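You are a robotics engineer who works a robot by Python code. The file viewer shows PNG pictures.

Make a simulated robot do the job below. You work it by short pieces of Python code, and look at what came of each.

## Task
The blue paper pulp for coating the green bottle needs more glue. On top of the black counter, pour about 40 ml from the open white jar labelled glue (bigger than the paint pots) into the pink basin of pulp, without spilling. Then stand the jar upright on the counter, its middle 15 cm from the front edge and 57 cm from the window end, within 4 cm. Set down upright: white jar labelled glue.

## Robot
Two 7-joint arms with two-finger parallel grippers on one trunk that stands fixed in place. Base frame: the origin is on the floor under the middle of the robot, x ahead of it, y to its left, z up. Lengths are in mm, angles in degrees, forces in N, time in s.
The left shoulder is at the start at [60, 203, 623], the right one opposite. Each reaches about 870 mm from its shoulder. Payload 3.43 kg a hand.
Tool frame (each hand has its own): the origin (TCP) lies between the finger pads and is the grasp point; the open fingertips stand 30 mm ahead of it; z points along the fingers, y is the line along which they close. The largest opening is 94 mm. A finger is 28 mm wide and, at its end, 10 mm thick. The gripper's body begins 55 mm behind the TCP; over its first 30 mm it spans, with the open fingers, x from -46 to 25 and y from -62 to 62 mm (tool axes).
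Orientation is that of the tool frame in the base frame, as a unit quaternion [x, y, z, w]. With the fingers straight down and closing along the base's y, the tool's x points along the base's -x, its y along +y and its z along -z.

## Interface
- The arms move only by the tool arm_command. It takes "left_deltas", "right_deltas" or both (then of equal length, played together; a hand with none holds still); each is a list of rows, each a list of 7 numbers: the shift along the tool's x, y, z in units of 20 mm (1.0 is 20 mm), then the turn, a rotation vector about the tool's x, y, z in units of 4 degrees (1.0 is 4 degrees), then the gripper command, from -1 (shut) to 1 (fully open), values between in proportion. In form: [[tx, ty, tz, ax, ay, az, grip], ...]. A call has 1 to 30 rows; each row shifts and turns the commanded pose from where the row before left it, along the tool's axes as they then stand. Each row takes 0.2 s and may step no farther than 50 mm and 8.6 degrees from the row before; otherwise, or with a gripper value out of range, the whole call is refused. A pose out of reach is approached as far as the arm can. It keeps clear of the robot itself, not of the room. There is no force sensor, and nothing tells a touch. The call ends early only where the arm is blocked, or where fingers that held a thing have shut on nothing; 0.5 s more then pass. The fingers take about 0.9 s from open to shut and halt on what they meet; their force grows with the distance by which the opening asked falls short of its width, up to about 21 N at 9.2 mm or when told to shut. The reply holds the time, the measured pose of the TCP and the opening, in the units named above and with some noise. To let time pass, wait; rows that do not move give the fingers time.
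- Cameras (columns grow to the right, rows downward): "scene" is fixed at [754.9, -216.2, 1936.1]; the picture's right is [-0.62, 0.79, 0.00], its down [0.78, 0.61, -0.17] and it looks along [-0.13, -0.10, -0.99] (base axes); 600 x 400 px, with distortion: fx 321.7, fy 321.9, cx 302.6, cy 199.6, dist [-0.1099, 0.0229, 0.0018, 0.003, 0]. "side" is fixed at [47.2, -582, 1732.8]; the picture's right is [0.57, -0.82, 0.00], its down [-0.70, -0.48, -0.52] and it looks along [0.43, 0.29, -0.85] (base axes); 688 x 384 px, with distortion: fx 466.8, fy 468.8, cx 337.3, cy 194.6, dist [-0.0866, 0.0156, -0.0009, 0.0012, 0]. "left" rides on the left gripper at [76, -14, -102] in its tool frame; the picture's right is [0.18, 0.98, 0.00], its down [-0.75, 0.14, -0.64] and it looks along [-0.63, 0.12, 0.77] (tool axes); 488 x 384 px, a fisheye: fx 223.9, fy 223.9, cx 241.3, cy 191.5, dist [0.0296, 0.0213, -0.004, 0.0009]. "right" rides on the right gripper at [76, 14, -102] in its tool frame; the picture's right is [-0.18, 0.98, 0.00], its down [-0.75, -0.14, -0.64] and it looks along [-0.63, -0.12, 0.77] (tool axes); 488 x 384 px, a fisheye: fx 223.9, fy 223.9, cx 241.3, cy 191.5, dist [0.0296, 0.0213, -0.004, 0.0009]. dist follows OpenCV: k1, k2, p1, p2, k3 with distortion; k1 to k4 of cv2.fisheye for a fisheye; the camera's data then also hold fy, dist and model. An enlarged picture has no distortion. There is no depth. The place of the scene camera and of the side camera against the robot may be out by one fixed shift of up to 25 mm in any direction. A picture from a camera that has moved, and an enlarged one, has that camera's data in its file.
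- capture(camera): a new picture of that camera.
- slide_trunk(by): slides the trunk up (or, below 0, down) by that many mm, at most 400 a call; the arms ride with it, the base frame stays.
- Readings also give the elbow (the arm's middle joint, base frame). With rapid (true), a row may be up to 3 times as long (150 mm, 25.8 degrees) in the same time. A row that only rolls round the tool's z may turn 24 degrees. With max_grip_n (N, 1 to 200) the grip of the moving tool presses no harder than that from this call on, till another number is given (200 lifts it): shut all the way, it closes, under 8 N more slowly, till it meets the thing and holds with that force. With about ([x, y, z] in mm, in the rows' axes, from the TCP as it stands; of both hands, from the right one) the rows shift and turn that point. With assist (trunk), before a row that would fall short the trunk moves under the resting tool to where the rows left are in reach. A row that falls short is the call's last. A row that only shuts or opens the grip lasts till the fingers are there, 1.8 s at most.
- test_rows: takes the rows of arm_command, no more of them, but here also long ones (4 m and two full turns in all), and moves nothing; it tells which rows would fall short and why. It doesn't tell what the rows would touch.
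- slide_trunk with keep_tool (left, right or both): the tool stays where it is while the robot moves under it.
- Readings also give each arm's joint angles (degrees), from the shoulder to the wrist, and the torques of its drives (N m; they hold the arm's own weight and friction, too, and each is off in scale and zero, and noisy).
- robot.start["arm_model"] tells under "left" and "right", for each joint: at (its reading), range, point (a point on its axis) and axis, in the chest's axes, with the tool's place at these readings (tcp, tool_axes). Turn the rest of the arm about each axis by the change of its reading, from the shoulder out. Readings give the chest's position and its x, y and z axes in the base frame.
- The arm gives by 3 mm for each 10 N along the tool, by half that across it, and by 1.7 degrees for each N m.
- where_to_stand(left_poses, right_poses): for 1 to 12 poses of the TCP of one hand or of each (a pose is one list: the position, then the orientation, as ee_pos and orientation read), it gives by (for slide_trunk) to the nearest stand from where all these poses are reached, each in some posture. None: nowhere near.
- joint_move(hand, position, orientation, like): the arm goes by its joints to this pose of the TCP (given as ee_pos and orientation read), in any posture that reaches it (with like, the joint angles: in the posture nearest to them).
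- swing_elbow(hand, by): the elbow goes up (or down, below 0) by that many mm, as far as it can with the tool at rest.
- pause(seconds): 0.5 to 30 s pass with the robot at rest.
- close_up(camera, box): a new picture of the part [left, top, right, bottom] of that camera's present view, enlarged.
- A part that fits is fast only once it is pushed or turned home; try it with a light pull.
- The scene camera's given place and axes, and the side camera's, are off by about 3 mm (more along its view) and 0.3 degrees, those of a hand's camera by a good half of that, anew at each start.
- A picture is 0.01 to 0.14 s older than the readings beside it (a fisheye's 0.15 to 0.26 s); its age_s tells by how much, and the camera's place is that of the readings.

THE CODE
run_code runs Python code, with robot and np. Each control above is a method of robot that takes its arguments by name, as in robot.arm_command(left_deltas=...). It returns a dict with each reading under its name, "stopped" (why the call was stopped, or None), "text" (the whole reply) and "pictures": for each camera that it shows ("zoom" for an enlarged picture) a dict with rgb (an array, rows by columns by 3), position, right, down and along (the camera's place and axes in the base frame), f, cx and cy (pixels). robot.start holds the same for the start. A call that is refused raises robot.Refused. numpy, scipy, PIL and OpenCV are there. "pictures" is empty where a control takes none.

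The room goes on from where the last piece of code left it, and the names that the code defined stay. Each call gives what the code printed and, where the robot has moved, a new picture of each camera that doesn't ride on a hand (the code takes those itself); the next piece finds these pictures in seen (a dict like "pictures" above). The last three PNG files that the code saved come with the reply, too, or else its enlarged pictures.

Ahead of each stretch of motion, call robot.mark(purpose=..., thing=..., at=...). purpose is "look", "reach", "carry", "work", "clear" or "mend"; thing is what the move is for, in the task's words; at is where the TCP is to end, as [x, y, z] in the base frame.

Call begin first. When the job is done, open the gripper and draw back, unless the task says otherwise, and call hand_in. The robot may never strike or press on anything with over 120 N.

Request:
begin()

```text
The code runs in /workdir/runs/start0.
t: 0.0
left_ee_pos: [424.9, 201.3, 896.6]
left_orientation: [0.0, 1.0, -0.001, -0.001]
left_finger_gap: 94.3
left_joint angles: [-23.8, 11.3, 0.7, 62.9, -20.0, 113.0, 17.8]
left_joint torques: [-2.65, -8.61, 2.69, -4.97, 0.02, 0.07, 0.05]
left_elbow: [155.2, 275.0, 945.4]
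right_ee_pos: [425.1, -203.0, 857.0]
right_orientation: [0.0, 1.0, 0.001, 0.0]
right_finger_gap: 93.9
right_joint angles: [-38.3, 8.4, -18.7, 74.2, -16.7, 104.1, 16.4]
right_joint torques: [-3.44, -7.08, 0.95, -5.05, 0.06, 0.01, 0.0]
right_elbow: [130.6, -276.4, 951.5]
trunk travel left (down, up): [-178.0, 72.0]
chest position: [0.4, -0.7, 622.4]
chest axes: [[1.0, 0.0, -0.0019], [0.0, 1.0, 0.0], [0.0019, 0.0, 1.0]]
at 0 s; pictures: scene, side
```

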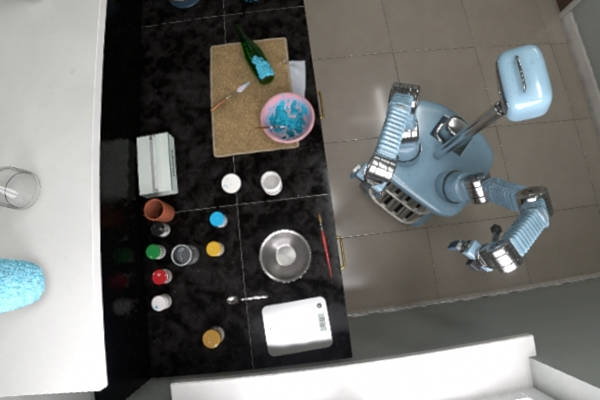

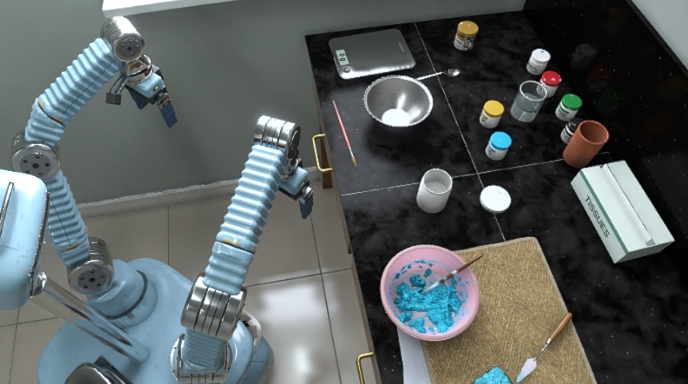

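```python
import numpy as np, cv2, json
from PIL import Image
print(robot.start.keys())
for k,v in robot.start['pictures'].items():
    print(k, {a:(b if a!='rgb' else b.shape) for a,b in v.items()})
print(robot.start['arm_model'])
def save(p,name,s=1):
    im=Image.fromarray(np.asarray(p['rgb']).astype(np.uint8))
    if s!=1: im=im.resize((int(im.width*s),int(im.height*s)),Image.LANCZOS)
    im.save(name)
save(robot.start['pictures']['scene'],'scene.png',2.5)
save(robot.start['pictures']['side'],'side.png',2.2)
```

```text
dict_keys(['stopped', 'text', 't', 'left_ee_pos', 'left_orientation', 'left_finger_gap', 'left_joint angles', 'left_joint torques', 'left_elbow', 'right_ee_pos', 'right_orientation', 'right_finger_gap', 'right_joint angles', 'right_joint torques', 'right_elbow', 'trunk travel left (down, up)', 'chest position', 'chest axes', 'pictures', 'arm_model'])
scene {'position': array([ 754.9, -216.2, 1936.1]), 'right': array([-0.6181,  0.7861,  0.    ]), 'down': array([ 0.775 ,  0.6094, -0.1673]), 'along': array([-0.1315, -0.1034, -0.9859]), 'f': 321.7, 'cx': 302.6, 'cy': 199.6, 'fy': 321.9, 'dist': array([-0.1099,  0.0229,  0.0018,  0.003 ,  0.    ]), 'model': 'radial', 'age_s': 0.089, 'rgb': (400, 600, 3)}
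right {'position': array([ 348.5, -189.1,  960.6]), 'right': array([ 0.1843,  0.9828, -0.    ]), 'down': array([ 0.7544, -0.1414,  0.6411]), 'along': array([ 0.63  , -0.1181, -0.7675]), 'f': 223.9, 'cx': 241.3, 'cy': 191.5, 'fy': 223.9, 'dist': array([ 0.0296,  0.0213, -0.004 ,  0.0009]), 'model': 'fisheye', 'age_s': 0.19, 'rgb': (384, 488, 3)}
left {'position': array([348. , 188.5, 998.4]), 'right': array([-1.846e-01,  9.828e-01,  8.000e-04]), 'down': array([0.7545, 0.1412, 0.6409]), 'along': array([ 0.6297,  0.1189, -0.7677]), 'f': 223.9, 'cx': 241.3, 'cy': 191.5, 'fy': 223.9, 'dist': array([ 0.0296,  0.0213, -0.004 ,  0.0009]), 'model': 'fisheye', 'age_s': 0.204, 'rgb': (384, 488, 3)}
side {'position': array([  47.2, -582. , 1732.8]), 'right': array([ 0.5658, -0.8245,  0.    ]), 'down': array([-0.704 , -0.4831, -0.5206]), 'along': array([ 0.4292,  0.2945, -0.8538]), 'f': 466.8, 'cx': 337.3, 'cy': 194.6, 'fy': 468.8, 'dist': array([-0.0866,  0.0156, -0.0009,  0.0012,  0.    ]), 'model': 'radial', 'age_s': 0.069, 'rgb': (384, 688, 3)}
{'left': {'at': [-23.82, 11.34, 0.75, 62.91, -20.0, 113.03, 17.84], 'range': [[-129.0, 129.0], [-84.0, 118.0], [-147.0, 147.0], [2.0, 147.0], [-164.0, 164.0], [-115.0, 115.0], [-172.0, 172.0]], 'point': [[59.1, 147.3, -150.9], [58.8, 202.8, 1.2], [77.1, 229.8, 98.8], [152.5, 276.2, 325.2], [232.1, 263.6, 396.6], [420.6, 202.8, 481.4], [420.8, 202.8, 411.4]], 'axis': [[-0.0018, 0.3429, 0.9394], [0.4045, 0.8593, -0.3129], [-0.178, -0.2616, -0.9486], [0.4162, 0.8535, -0.3135], [-0.8749, 0.282, -0.3937], [0.3064, 0.9519, 0.0009], [-0.0029, 0.0, 1.0]], 'slides': [False, False, False, False, False, False, False], 'tcp': [421.2, 202.8, 276.4], 'tool_axes': [[-1.0, 0.0, -0.0029], [0.0, 1.0, 0.0], [0.0029, 0.0, -1.0]]}, 'right': {'at': [-38.32, 8.36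, -18.69, 74.21, -16.71, 104.14, 16.42], 'range': [[-129.0, 129.0], [-84.0, 118.0], [-147.0, 147.0], [2.0, 147.0], [-164.0, 164.0], [-115.0, 115.0], [-172.0, 172.0]], 'point': [[59.1, -147.3, -150.9], [58.8, -202.8, 1.2], [70.4, -229.0, 100.1], [131.4, -277.1, 330.3], [220.3, -261.8, 389.3], [420.5, -202.7, 442.5], [420.7, -202.7, 372.5]], 'axis': [[0.0018, 0.3429, -0.9394], [-0.6205, 0.737, 0.2678], [0.1123, -0.2545, 0.9605], [-0.3392, 0.8988, 0.2778], [0.9293, 0.2742, 0.2473], [-0.2828, 0.9592, -0.0009], [0.0032, 0.0, -1.0]], 'slides': [False, False, False, False, False, False, False], 'tcp': [421.2, -202.7, 237.5], 'tool_axes': [[-1.0, -0.0001, -0.0032], [-0.0001, 1.0, 0.0], [0.0032, 0.0, -1.0]]}}
at 0 s; pictures: scene.png, side.png
```

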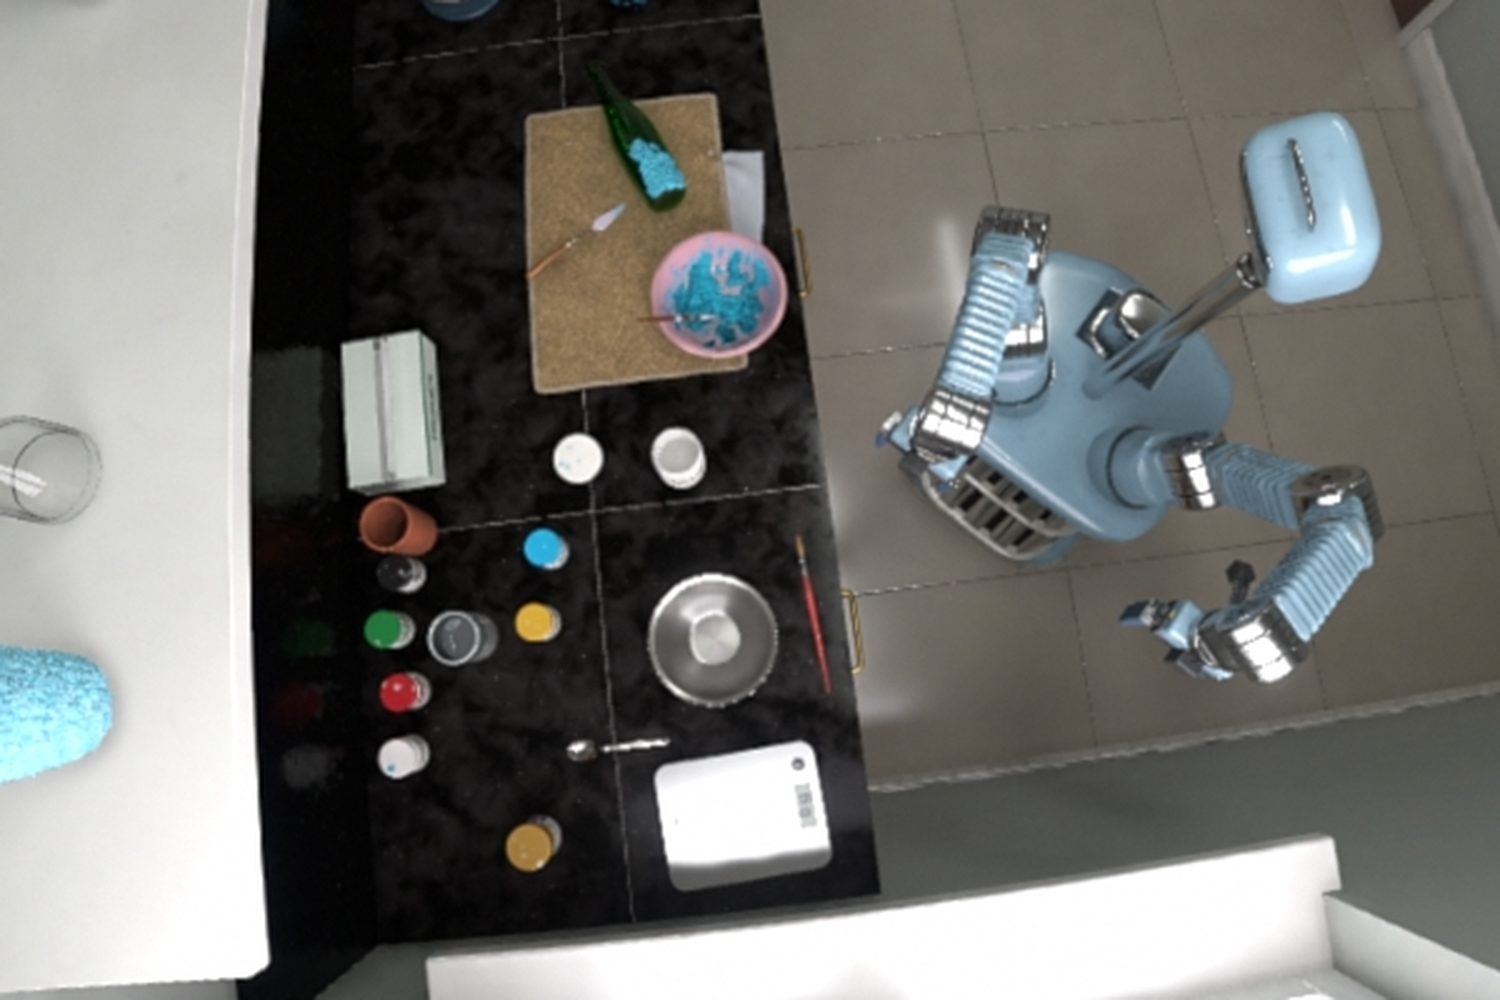

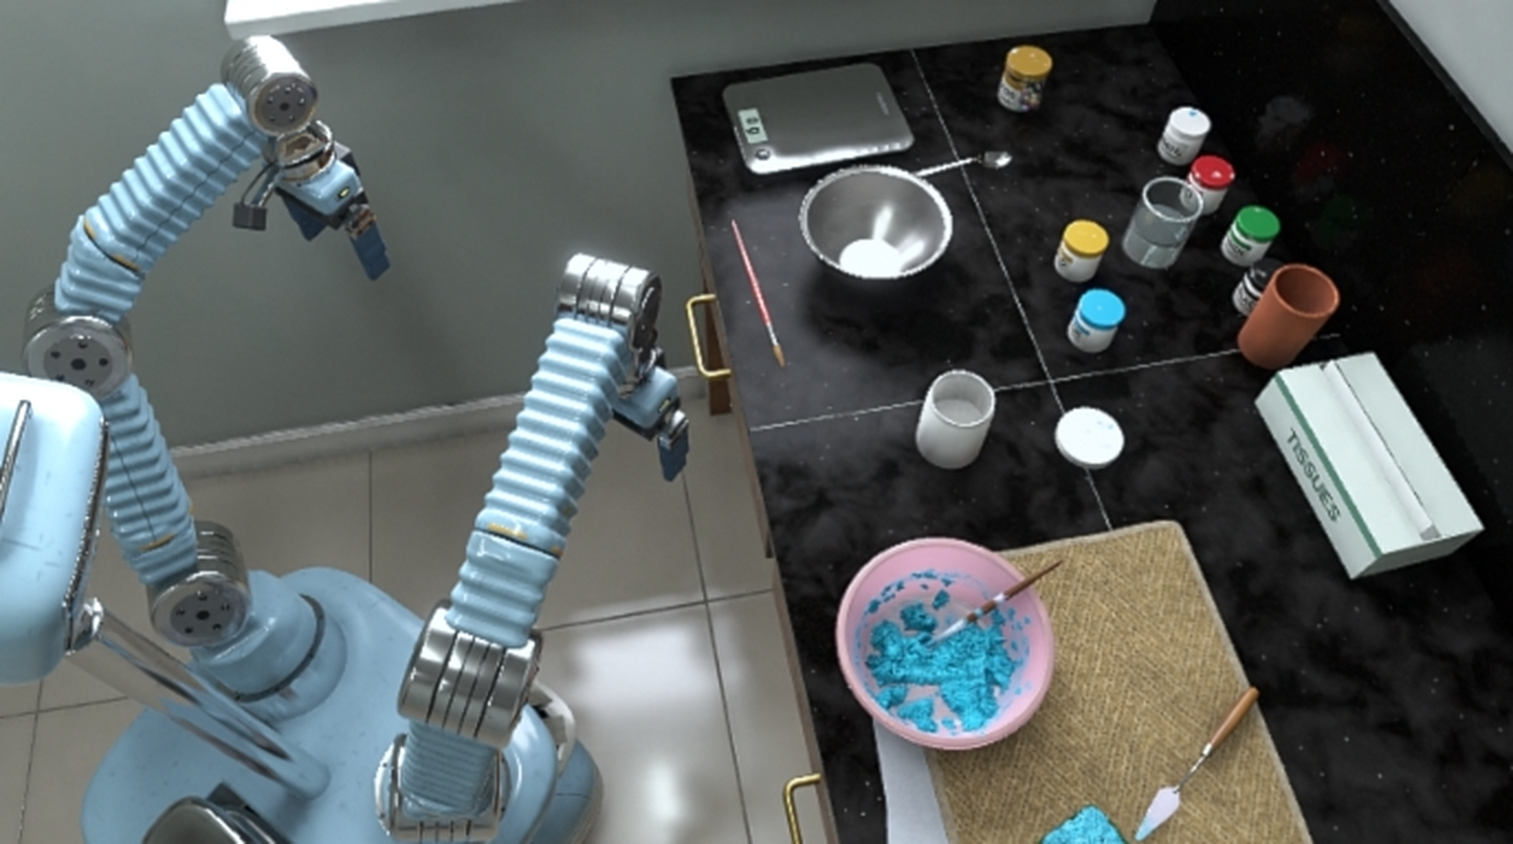

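```python
Z={}
def cu(cam,box,name):
    r=robot.close_up(camera=cam,box=box)
    p=r['pictures']['zoom']; Z[name]=p; save(p,name+'.png')
    print(name,{a:(b if a!='rgb' else b.shape) for a,b in p.items()})
    return p
cu('side',[395,155,475,225],'jar_side')
cu('scene',[245,158,299,208],'jar_scene')
cu('side',[370,230,500,350],'basin_side')
```

```text
jar_side {'position': array([  47.2, -582. , 1732.8]), 'right': array([ 0.5658, -0.8245,  0.    ]), 'down': array([-0.704 , -0.4831, -0.5206]), 'along': array([ 0.4292,  0.2945, -0.8538]), 'f': 2541.4, 'cx': -190.7, 'cy': 215.9, 'age_s': 0.069, 'rgb': (382, 688, 3)}
jar_scene {'position': array([ 754.9, -216.2, 1936.1]), 'right': array([-0.6181,  0.7861,  0.    ]), 'down': array([ 0.775 ,  0.6094, -0.1673]), 'along': array([-0.1315, -0.1034, -0.9859]), 'f': 2530.0, 'cx': 542.0, 'cy': 329.3, 'age_s': 0.089, 'rgb': (396, 600, 3)}
basin_side {'position': array([  47.2, -582. , 1732.8]), 'right': array([ 0.5658, -0.8245,  0.    ]), 'down': array([-0.704 , -0.4831, -0.5206]), 'along': array([ 0.4292,  0.2945, -0.8538]), 'f': 1455.1, 'cx': 34.5, 'cy': -110.2, 'age_s': 0.069, 'rgb': (382, 688, 3)}
at 0 s; pictures: jar_side.png, jar_scene.png, basin_side.png
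```

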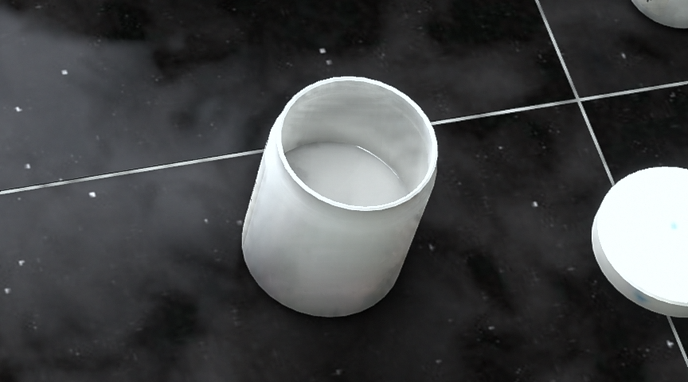

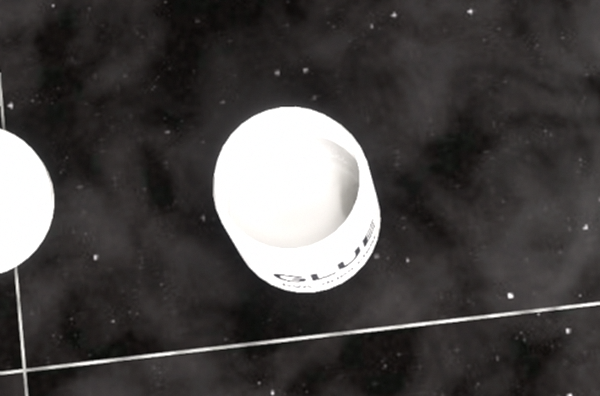

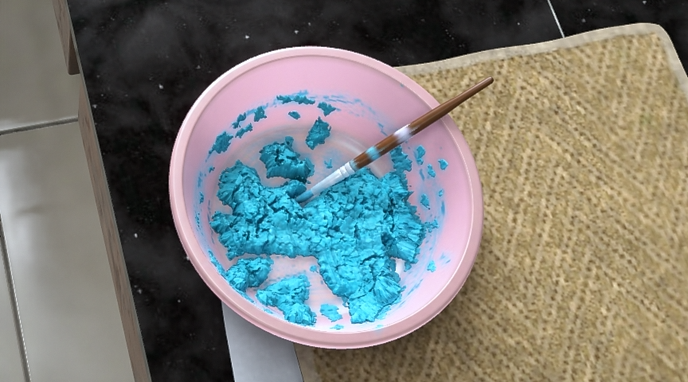

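```python
cu('scene',[250,85,325,150],'basin_scene')
save(robot.start['pictures']['left'],'l.png',2)
save(robot.start['pictures']['right'],'r.png',2)
```

```text
basin_scene {'position': array([ 754.9, -216.2, 1936.1]), 'right': array([-0.6181,  0.7861,  0.    ]), 'down': array([ 0.775 ,  0.6094, -0.1673]), 'along': array([-0.1315, -0.1034, -0.9859]), 'f': 1897.5, 'cx': 391.9, 'cy': 689.1, 'age_s': 0.089, 'rgb': (396, 600, 3)}
at 0 s; pictures: basin_scene.png, l.png, r.png
```

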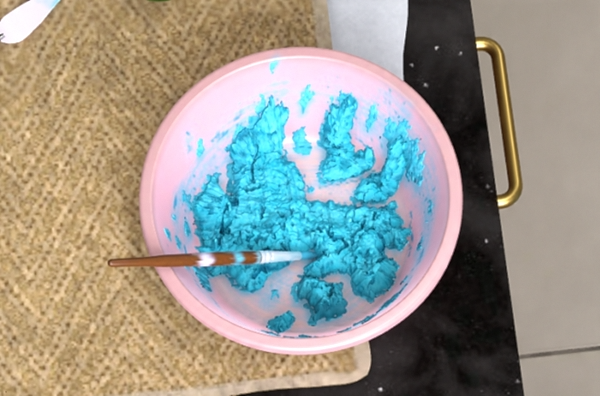

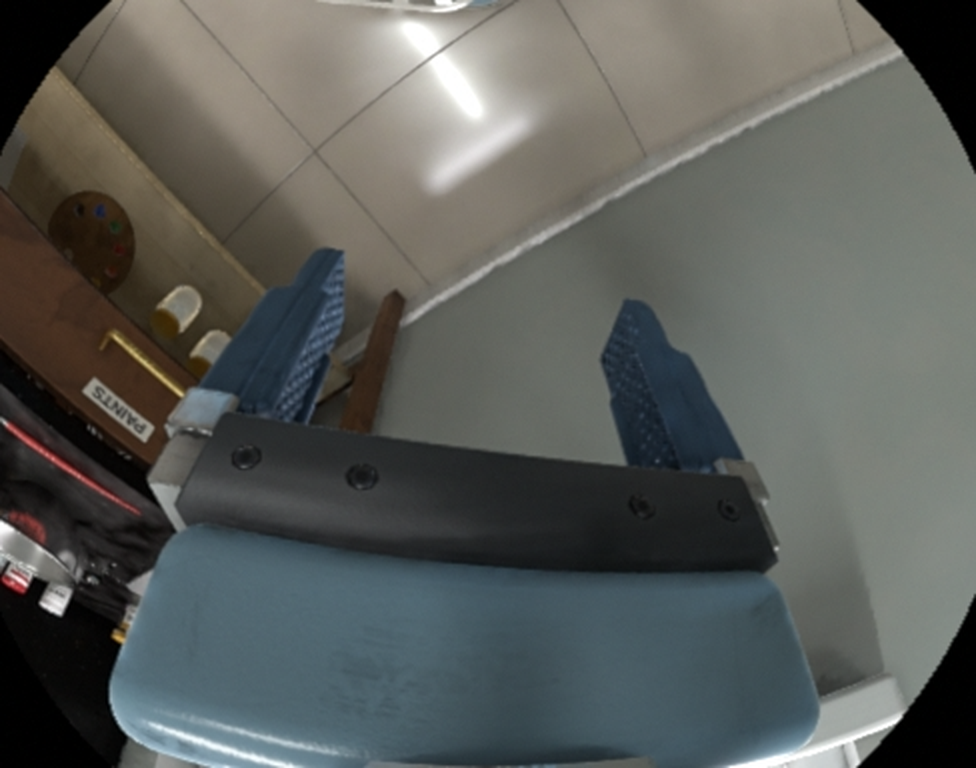

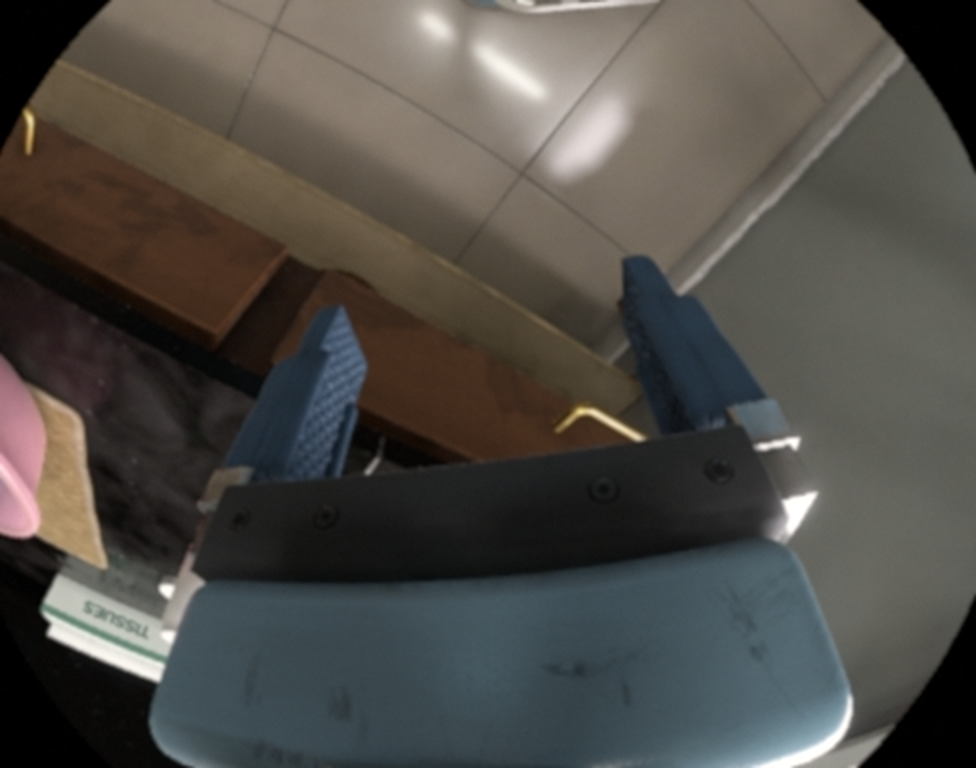

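```python
from scipy.spatial.transform import Rotation as Rot, Slerp
from scipy.optimize import least_squares
np.set_printoptions(precision=2,suppress=True,linewidth=160)
def camR(p):
    R=np.array([p['right'],p['down'],p['along']],float).T
    U,S,Vt=np.linalg.svd(R); return U@Vt
def Kmat(p): return np.array([[p['f'],0,p['cx']],[0,p.get('fy',p['f']),p['cy']],[0,0,1.]])
def ray(p,uv):
    uv=np.array(uv,float).reshape(-1,1,2)
    m=p.get('model')
    if m=='fisheye': n=cv2.fisheye.undistortPoints(uv,Kmat(p),np.array(p['dist'],float))
    elif m=='radial': n=cv2.undistortPointsIter(uv,Kmat(p),np.array(p['dist'],float),None,None,(cv2.TERM_CRITERIA_COUNT|cv2.TERM_CRITERIA_EPS,100,1e-9))
    else: n=cv2.undistortPoints(uv,Kmat(p),None)
    n=n.reshape(-1,2); d=np.c_[n,np.ones(len(n))]@camR(p).T
    d/=np.linalg.norm(d,axis=1)[:,None]
    return d if len(d)>1 else d[0]
def proj(p,X,off=np.zeros(3)):
    X=np.array(X,float).reshape(-1,3)
    c=(X-np.array(p['position'])-off)@camR(p)
    m=p.get('model')
    if m=='fisheye':
        r=np.hypot(c[:,0],c[:,1]); th=np.arctan2(r,c[:,2]); k=p['dist']
        td=th*(1+k[0]*th**2+k[1]*th**4+k[2]*th**6+k[3]*th**8)
        uv=np.c_[p['f']*td*c[:,0]/r+p['cx'],p['fy']*td*c[:,1]/r+p['cy']]
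    else:
        uv,_=cv2.projectPoints(c,np.zeros(3),np.zeros(3),Kmat(p),np.array(p['dist'],float) if m=='radial' else None); uv=uv.reshape(-1,2)
    return uv if len(uv)>1 else uv[0]
def onz(p,uv,z,off=np.zeros(3)):
    d=ray(p,uv); o=np.array(p['position'])+off
    if d.ndim==1: return o+d*(z-o[2])/d[2]
    return o+d*((z-o[2])/d[:,2])[:,None]
def tri(obs):
    A=np.zeros((3,3));b=np.zeros(3)
    for p,uv in obs:
        d=ray(p,uv);M=np.eye(3)-np.outer(d,d);A+=M;b+=M@np.array(p['position'])
    X=np.linalg.solve(A,b)
    return X,[round(float(np.linalg.norm(np.cross(X-np.array(p['position']),ray(p,uv)))),2) for p,uv in obs]
S=robot.start['pictures']
print('cross',tri([(Z['jar_side'],(579,100)),(Z['jar_scene'],(24,371))]))
print('jar top',tri([(Z['jar_side'],(357.5,143)),(Z['jar_scene'],(288,178))]))
print('corner',tri([(S['side'],(671/2.2,78/2.2)),(S['scene'],(880/2.5,892/2.5))]))
print('brush end',tri([(Z['basin_side'],(492,80)),(Z['basin_scene'],(109,263))]))
cu('side',[285,15,365,75],'corner_side')
cu('scene',[320,325,380,375],'corner_scene')
cu('side',[125,50,205,135],'lh_side')
```

```text
cross (array([ 763.2 , -508.04,  794.81]), [1.82, 1.82])
jar top (array([ 628.85, -451.05,  880.47]), [1.93, 1.93])
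corner (array([923.58, 133.23, 795.8 ]), [3.29, 3.29])
brush end (array([ 518.97, -608.91,  890.02]), [1.62, 1.62])
corner_side {'position': array([  47.2, -582. , 1732.8]), 'right': array([ 0.57, -0.82,  0.  ]), 'down': array([-0.7 , -0.48, -0.52]), 'along': array([ 0.43,  0.29, -0.85]), 'f': 2901.9, 'cx': 422.3, 'cy': 1125.9, 'age_s': 0.069, 'rgb': (382, 688, 3)}
corner_scene {'position': array([ 754.9, -216.2, 1936.1]), 'right': array([-0.62,  0.79,  0.  ]), 'down': array([ 0.78,  0.61, -0.17]), 'along': array([-0.13, -0.1 , -0.99]), 'f': 2346.5, 'cx': -55.2, 'cy': -927.6, 'age_s': 0.089, 'rgb': (396, 600, 3)}
lh_side {'position': array([  47.2, -582. , 1732.8]), 'right': array([ 0.57, -0.82,  0.  ]), 'down': array([-0.7 , -0.48, -0.52]), 'along': array([ 0.43,  0.29, -0.85]), 'f': 2029.6, 'cx': 1108.7, 'cy': 642.3, 'age_s': 0.069, 'rgb': (382, 688, 3)}
at 0 s; pictures: corner_side.png, corner_scene.png, lh_side.png
```

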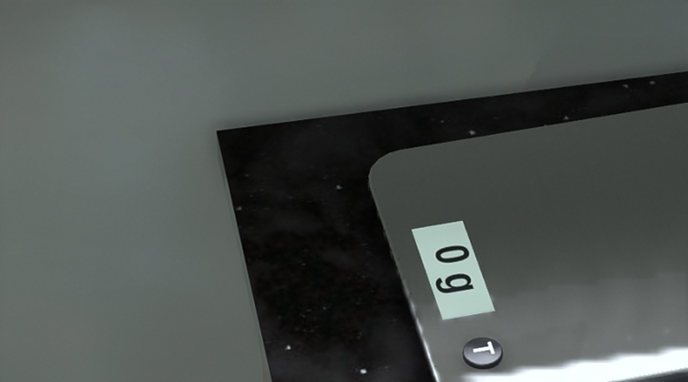

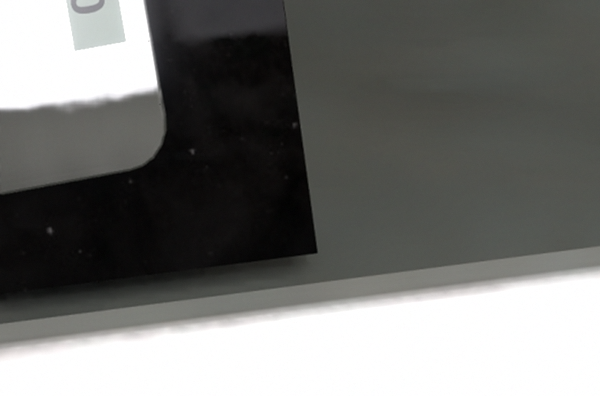

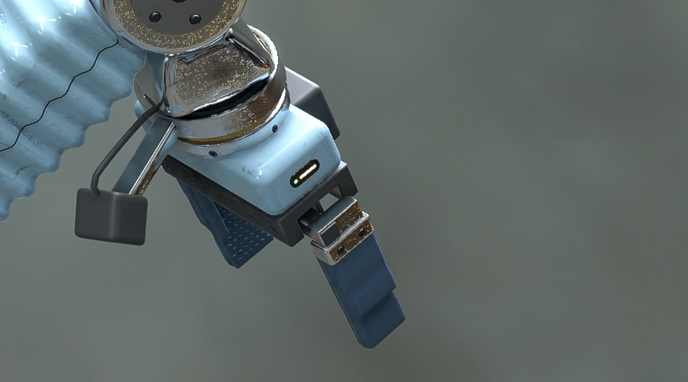

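```python
cu('scene',[435,220,505,280],'lh_scene')
cu('side',[270,150,340,225],'rh_side')
cu('scene',[335,150,395,205],'rh_scene')
st=robot.start
def pose(r,h): return np.array(r[h+'_ee_pos'],float),Rot.from_quat(r[h+'_orientation']).as_matrix()
for h,ns in (('left',['lh_side','lh_scene']),('right',['rh_side','rh_scene'])):
    P,R=pose(st,h)
    for n in ns:
        print(n,[proj(Z[n],P+R@np.array([0,s*47,30])) for s in (-1,1)])
```

```text
lh_scene {'position': array([ 754.9, -216.2, 1936.1]), 'right': array([-0.62,  0.79,  0.  ]), 'down': array([ 0.78,  0.61, -0.17]), 'along': array([-0.13, -0.1 , -0.99]), 'f': 2015.7, 'cx': -783.1, 'cy': -129.3, 'age_s': 0.089, 'rgb': (396, 600, 3)}
rh_side {'position': array([  47.2, -582. , 1732.8]), 'right': array([ 0.57, -0.82,  0.  ]), 'down': array([-0.7 , -0.48, -0.52]), 'along': array([ 0.43,  0.29, -0.85]), 'f': 2384.4, 'cx': 509.4, 'cy': 227.1, 'age_s': 0.069, 'rgb': (382, 688, 3)}
rh_scene {'position': array([ 754.9, -216.2, 1936.1]), 'right': array([-0.62,  0.79,  0.  ]), 'down': array([ 0.78,  0.61, -0.17]), 'along': array([-0.13, -0.1 , -0.99]), 'f': 2291.1, 'cx': -147.5, 'cy': 356.9, 'age_s': 0.089, 'rgb': (396, 600, 3)}
lh_side [array([394.83, 332.58]), array([274.94, 259.88])]
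lh_scene [array([159.1, 153.9]), array([309.52, 266.51])]
rh_side [array([371.01, 331.19]), array([200.42, 226.22])]
rh_scene [array([208.75, 174.89]), array([361.62, 289.32])]
at 0 s; pictures: lh_scene.png, rh_side.png, rh_scene.png
```

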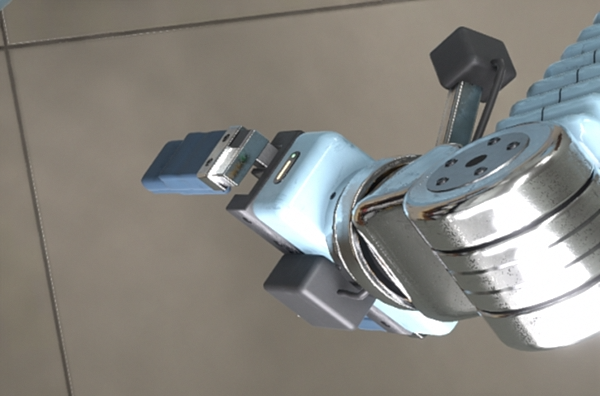

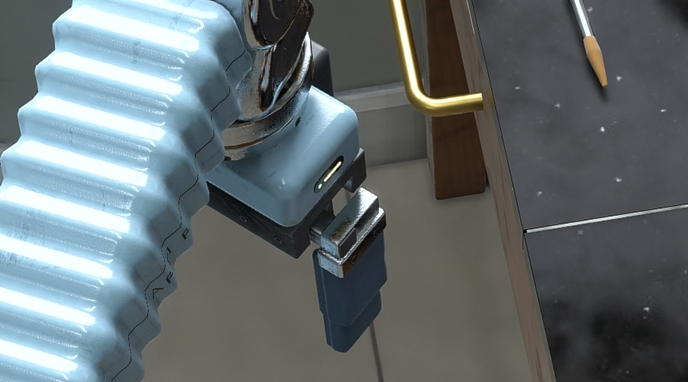

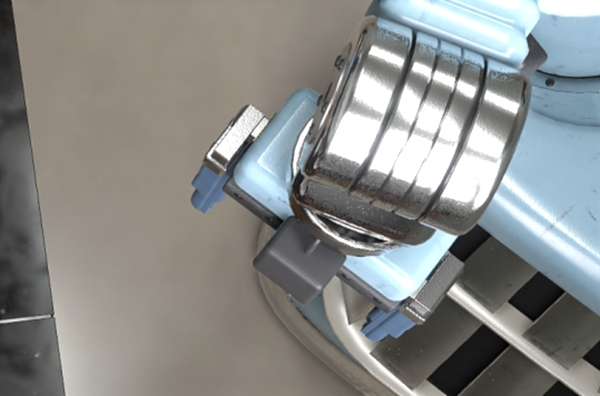

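```python
from PIL import ImageDraw
def overlay(p,lines,name,s=2,off=np.zeros(3),crop=None,pts=[]):
    im=Image.fromarray(np.asarray(p['rgb']).astype(np.uint8)); im=im.resize((im.width*s,im.height*s),Image.LANCZOS)
    d=ImageDraw.Draw(im)
    for L in lines:
        col='red'
        if isinstance(L,tuple): L,col=L
        uv=(proj(p,L,off).reshape(-1,2)+0.5)*s-0.5
        d.line([tuple(x) for x in uv],fill=col,width=1)
    for X in pts:
        u=(proj(p,X,off)+0.5)*s-0.5; d.ellipse([u[0]-3,u[1]-3,u[0]+3,u[1]+3],outline='yellow')
    if crop: im=im.crop([c*s for c in crop])
    if name: im.save(name)
    return im
def fingerlines(P,R,gap):
    out=[]
    for s in (-1,1):
        g=gap/2
        q=np.array([[-14,s*g,30],[14,s*g,30],[14,s*(g+10),30],[-14,s*(g+10),30],[-14,s*g,30]])
        out.append(P+q@R.T)
    return out
def montage(ims,name,cols=2):
    w=max(i.width for i in ims);h=max(i.height for i in ims)
    rows=(len(ims)+cols-1)//cols
    M=Image.new('RGB',(w*cols,h*rows))
    for k,i in enumerate(ims): M.paste(i,((k%cols)*w,(k//cols)*h))
    M.save(name)
def fm(off):
    ims=[]
    for h,n,c in (('left','lh_side',(200,200,440,380)),('left','lh_scene',(110,90,350,270)),('right','rh_side',(240,190,480,370)),('right','rh_scene',(180,170,420,350))):
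        P,R=pose(st,h)
        ims.append(overlay(Z[n],fingerlines(P,R,94),None,3,off,c))
    montage(ims,'m.png')
fm(np.zeros(3))
```

```text
at 0 s; pictures: m.png
```

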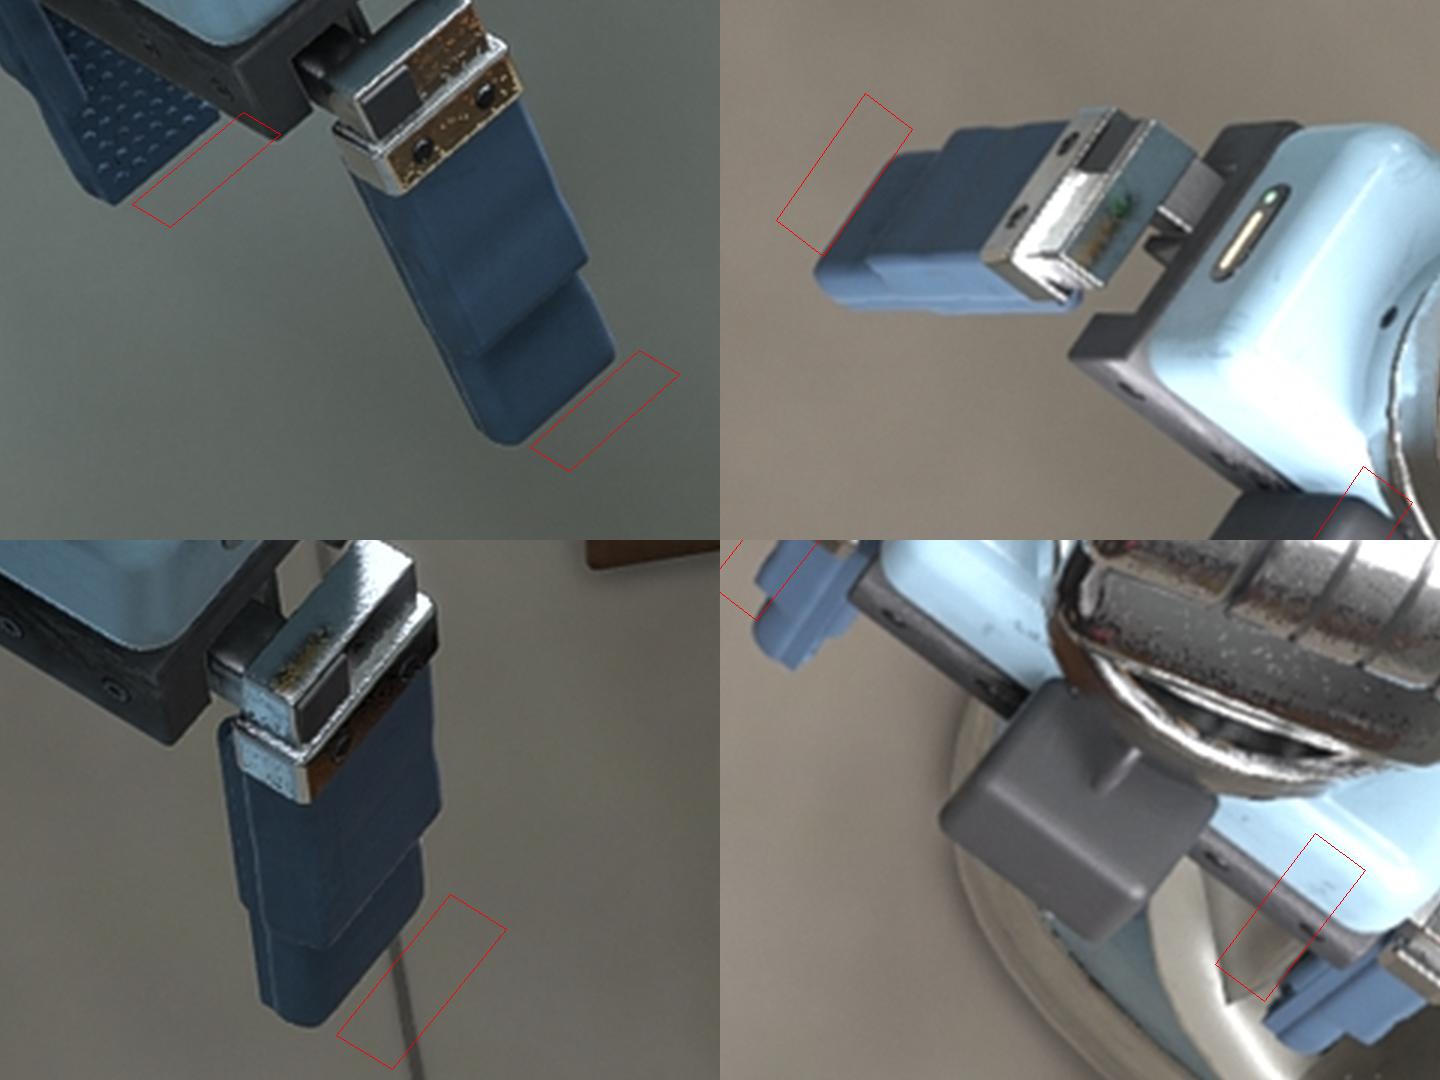

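```python
PL,RL=pose(st,'left');PR,RR=pose(st,'right')
known=[('side',Z['lh_side'],(388.3,133.0+200),PL+RL@[0,-57,30]),
('side',Z['lh_side'],(255.2,253.4),PL+RL@[0,47,30]),
('scene',Z['lh_scene'],(155.0,160.4),PL+RL@[0,-57,30]),
('side',Z['rh_side'],(363.4,330.4),PR+RR@[0,-57,30]),
('scene',Z['rh_scene'],(197.1,207.7),PR+RR@[-14,-52,30]),
('scene',Z['rh_scene'],(368.4,336.7),PR+RR@[-14,52,30])]
ties=[[('side',Z['jar_side'],(578.5,99.5)),('scene',Z['jar_scene'],(24,371))],
[('side',Z['corner_side'],(217,130)),('scene',Z['corner_scene'],(317,253))],
[('side',Z['corner_side'],(338.5,187)),('scene',Z['corner_scene'],(192,151))],
[('side',Z['corner_side'],(472,132)),('scene',Z['corner_scene'],(50,230.5))],
[('side',Z['basin_side'],(492,80)),('scene',Z['basin_scene'],(109,263))],
[('side',Z['rh_side'],(525,232)),('scene',Z['rh_scene'],(52,317))],
[('side',Z['jar_side'],(64.5,72)),('scene',Z['jar_scene'],(510.5,295.5))],
]
def corr(p,cam,x):
    q=dict(p)
    if cam in('left','right'): return q
    k=0 if cam=='scene' else 1
    q['position']=np.array(p['position'])+x[:3]+x[3+6*k:6+6*k]
    R=Rot.from_rotvec(np.radians(x[6+6*k:9+6*k])).as_matrix()@camR(p)
    q['right'],q['down'],q['along']=R.T
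    return q
def resid(x):
    r=list(x[:3]/20)
    for k in (0,1): r+=list(x[3+6*k:6+6*k]/2.5)+list(x[6+6*k:9+6*k]/0.2)
    for cam,p,uv,X in known:
        q=corr(p,cam,x); r+=list(np.cross(X-q['position'],ray(q,uv))/1.0)
    for t in ties:
        o=[(corr(p,c,x),uv) for c,p,uv in t]; X,_=tri(o)
        for q,uv in o: r+=list(np.cross(X-q['position'],ray(q,uv))/0.4)
    return np.array(r)
sol=least_squares(resid,np.zeros(15)); XC=sol.x; print(XC, sol.fun[15:])
def C(p):
    cam='scene' if abs(p['position'][2]-1936.1)<1 else ('side' if abs(p['position'][2]-1732.8)<1 else 'right')
    return corr(p,cam,XC)
for t in ties: print(tri([(C(p),uv) for c,p,uv in t]))
print('jar top',tri([(C(Z['jar_side']),(357.5,143)),(C(Z['jar_scene']),(288,178))]))
```

```text
[  0.43 -12.18  -6.02  -4.35   9.74   1.89  -0.38   0.11  -0.14   4.36  -9.93  -1.99   0.58   0.06  -0.  ] [ -0.96  -0.91  -1.21  -0.22  -0.73  -0.82  -0.59  -0.76  -0.08  -1.61  -0.21  -0.75   1.4    2.18  -0.47   2.15   1.59  -0.51  -1.19  -0.82  -0.98   1.59
   0.7   -0.18  -0.06  -0.02  -0.07   0.08   0.04   0.03  -0.36  -0.15  -0.45   0.51   0.28   0.14  -0.65  -0.3   -0.86   0.94   0.52   0.3   -3.31  -2.04
  -1.81   3.81   1.38  -1.4   -3.06  -1.6   -2.1    3.43   1.99  -0.81   9.87   5.9    8.07 -12.14  -6.59   2.54]
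(array([ 757.26, -519.16,  797.91]), [0.7, 0.7])
(array([918.45, 118.55, 802.74]), [0.04, 0.04])
(array([918.92,  48.58, 801.88]), [0.24, 0.24])
(array([985.27,  18.37, 801.85]), [0.45, 0.45])
(array([ 514.19, -619.25,  893.67]), [1.72, 1.72])
(array([ 519.73, -279.72,  797.39]), [1.62, 1.62])
(array([ 600.79, -351.65,  869.68]), [5.62, 5.62])
jar top (array([ 624.34, -462.77,  882.6 ]), [1.88, 1.88])
at 0 s; pictures: none, as the robot has not moved
```

```python
ties=ties[:-1]
ties.append([('side',Z['jar_side'],(357.5,143)),('scene',Z['jar_scene'],(288,178))])
sol=least_squares(resid,np.zeros(15)); XC=sol.x; print(XC, sol.fun[15:])
for t in ties: print(tri([(C(p),uv) for c,p,uv in t]))
cu('side',[412,162,460,218],'jar_side2')
cu('scene',[256,166,288,200],'jar_scene2')
```

```text
[ -0.17 -12.06   0.87  -0.9    0.28   0.56   0.05   0.09   0.03   0.9   -0.47  -0.55  -0.01  -0.03  -0.08] [-0.09 -0.07 -0.1  -0.01  0.28  0.27 -0.06 -0.48 -0.15 -0.06 -0.25 -0.12 -0.56  0.29  0.15  0.72  0.23 -0.19 -0.14 -0.09 -0.12  0.19  0.08 -0.02  0.01  0.
  0.01 -0.01 -0.01 -0.    0.13  0.05  0.16 -0.18 -0.1  -0.05 -0.15 -0.06 -0.2   0.22  0.11  0.07  0.    0.    0.   -0.   -0.    0.    0.18  0.09  0.12 -0.21
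 -0.11  0.05  0.06  0.04  0.05 -0.08 -0.03  0.02]
(array([ 761.26, -520.01,  798.43]), [0.08, 0.08])
(array([922.53, 122.01, 798.9 ]), [0.0, 0.0])
(array([922.87,  51.21, 798.92]), [0.09, 0.09])
(array([989.85,  20.84, 799.1 ]), [0.1, 0.1])
(array([ 517.52, -620.69,  893.62]), [0.0, 0.0])
(array([ 521.33, -279.91,  797.23]), [0.1, 0.1])
(array([ 627.28, -463.31,  883.85]), [0.03, 0.03])
jar_side2 {'position': array([  47.2, -582. , 1732.8]), 'right': array([ 0.57, -0.82,  0.  ]), 'down': array([-0.7 , -0.48, -0.52]), 'along': array([ 0.43,  0.29, -0.85]), 'f': 3181.7, 'cx': -331.4, 'cy': 222.2, 'age_s': 0.069, 'rgb': (382, 688, 3)}
jar_scene2 {'position': array([ 754.9, -216.2, 1936.1]), 'right': array([-0.62,  0.79,  0.  ]), 'down': array([ 0.78,  0.61, -0.17]), 'along': array([-0.13, -0.1 , -0.99]), 'f': 3732.4, 'cx': 656.5, 'cy': 391.3, 'age_s': 0.089, 'rgb': (396, 600, 3)}
at 0 s; pictures: jar_side2.png, jar_scene2.png
```

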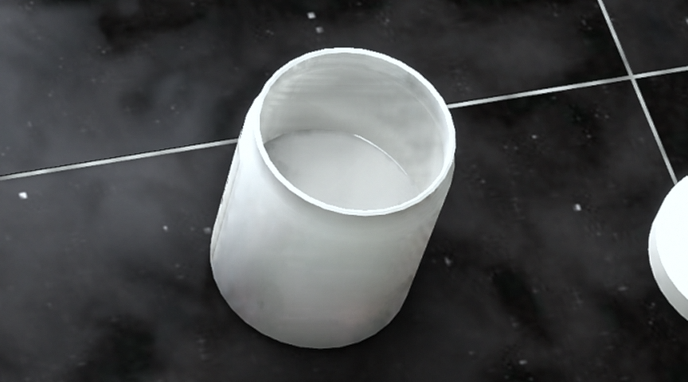

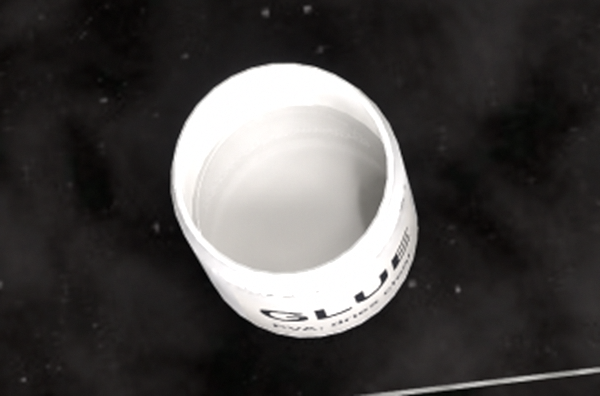

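```python
def enh(p,box,s,lo,hi,name=None):
    a=np.asarray(p['rgb']).astype(float)[box[1]:box[3],box[0]:box[2]]
    a=np.clip((a-lo)/(hi-lo),0,1)*255
    im=Image.fromarray(a.astype(np.uint8)); im=im.resize((im.width*s,im.height*s),Image.BICUBIC)
    if name: im.save(name)
    return im
enh(Z['jar_side2'],(190,30,480,360),4,120,255,'a.png')
enh(Z['jar_scene2'],(150,45,440,355),4,130,255,'b.png')
```

```text
at 0 s; pictures: a.png, b.png
```

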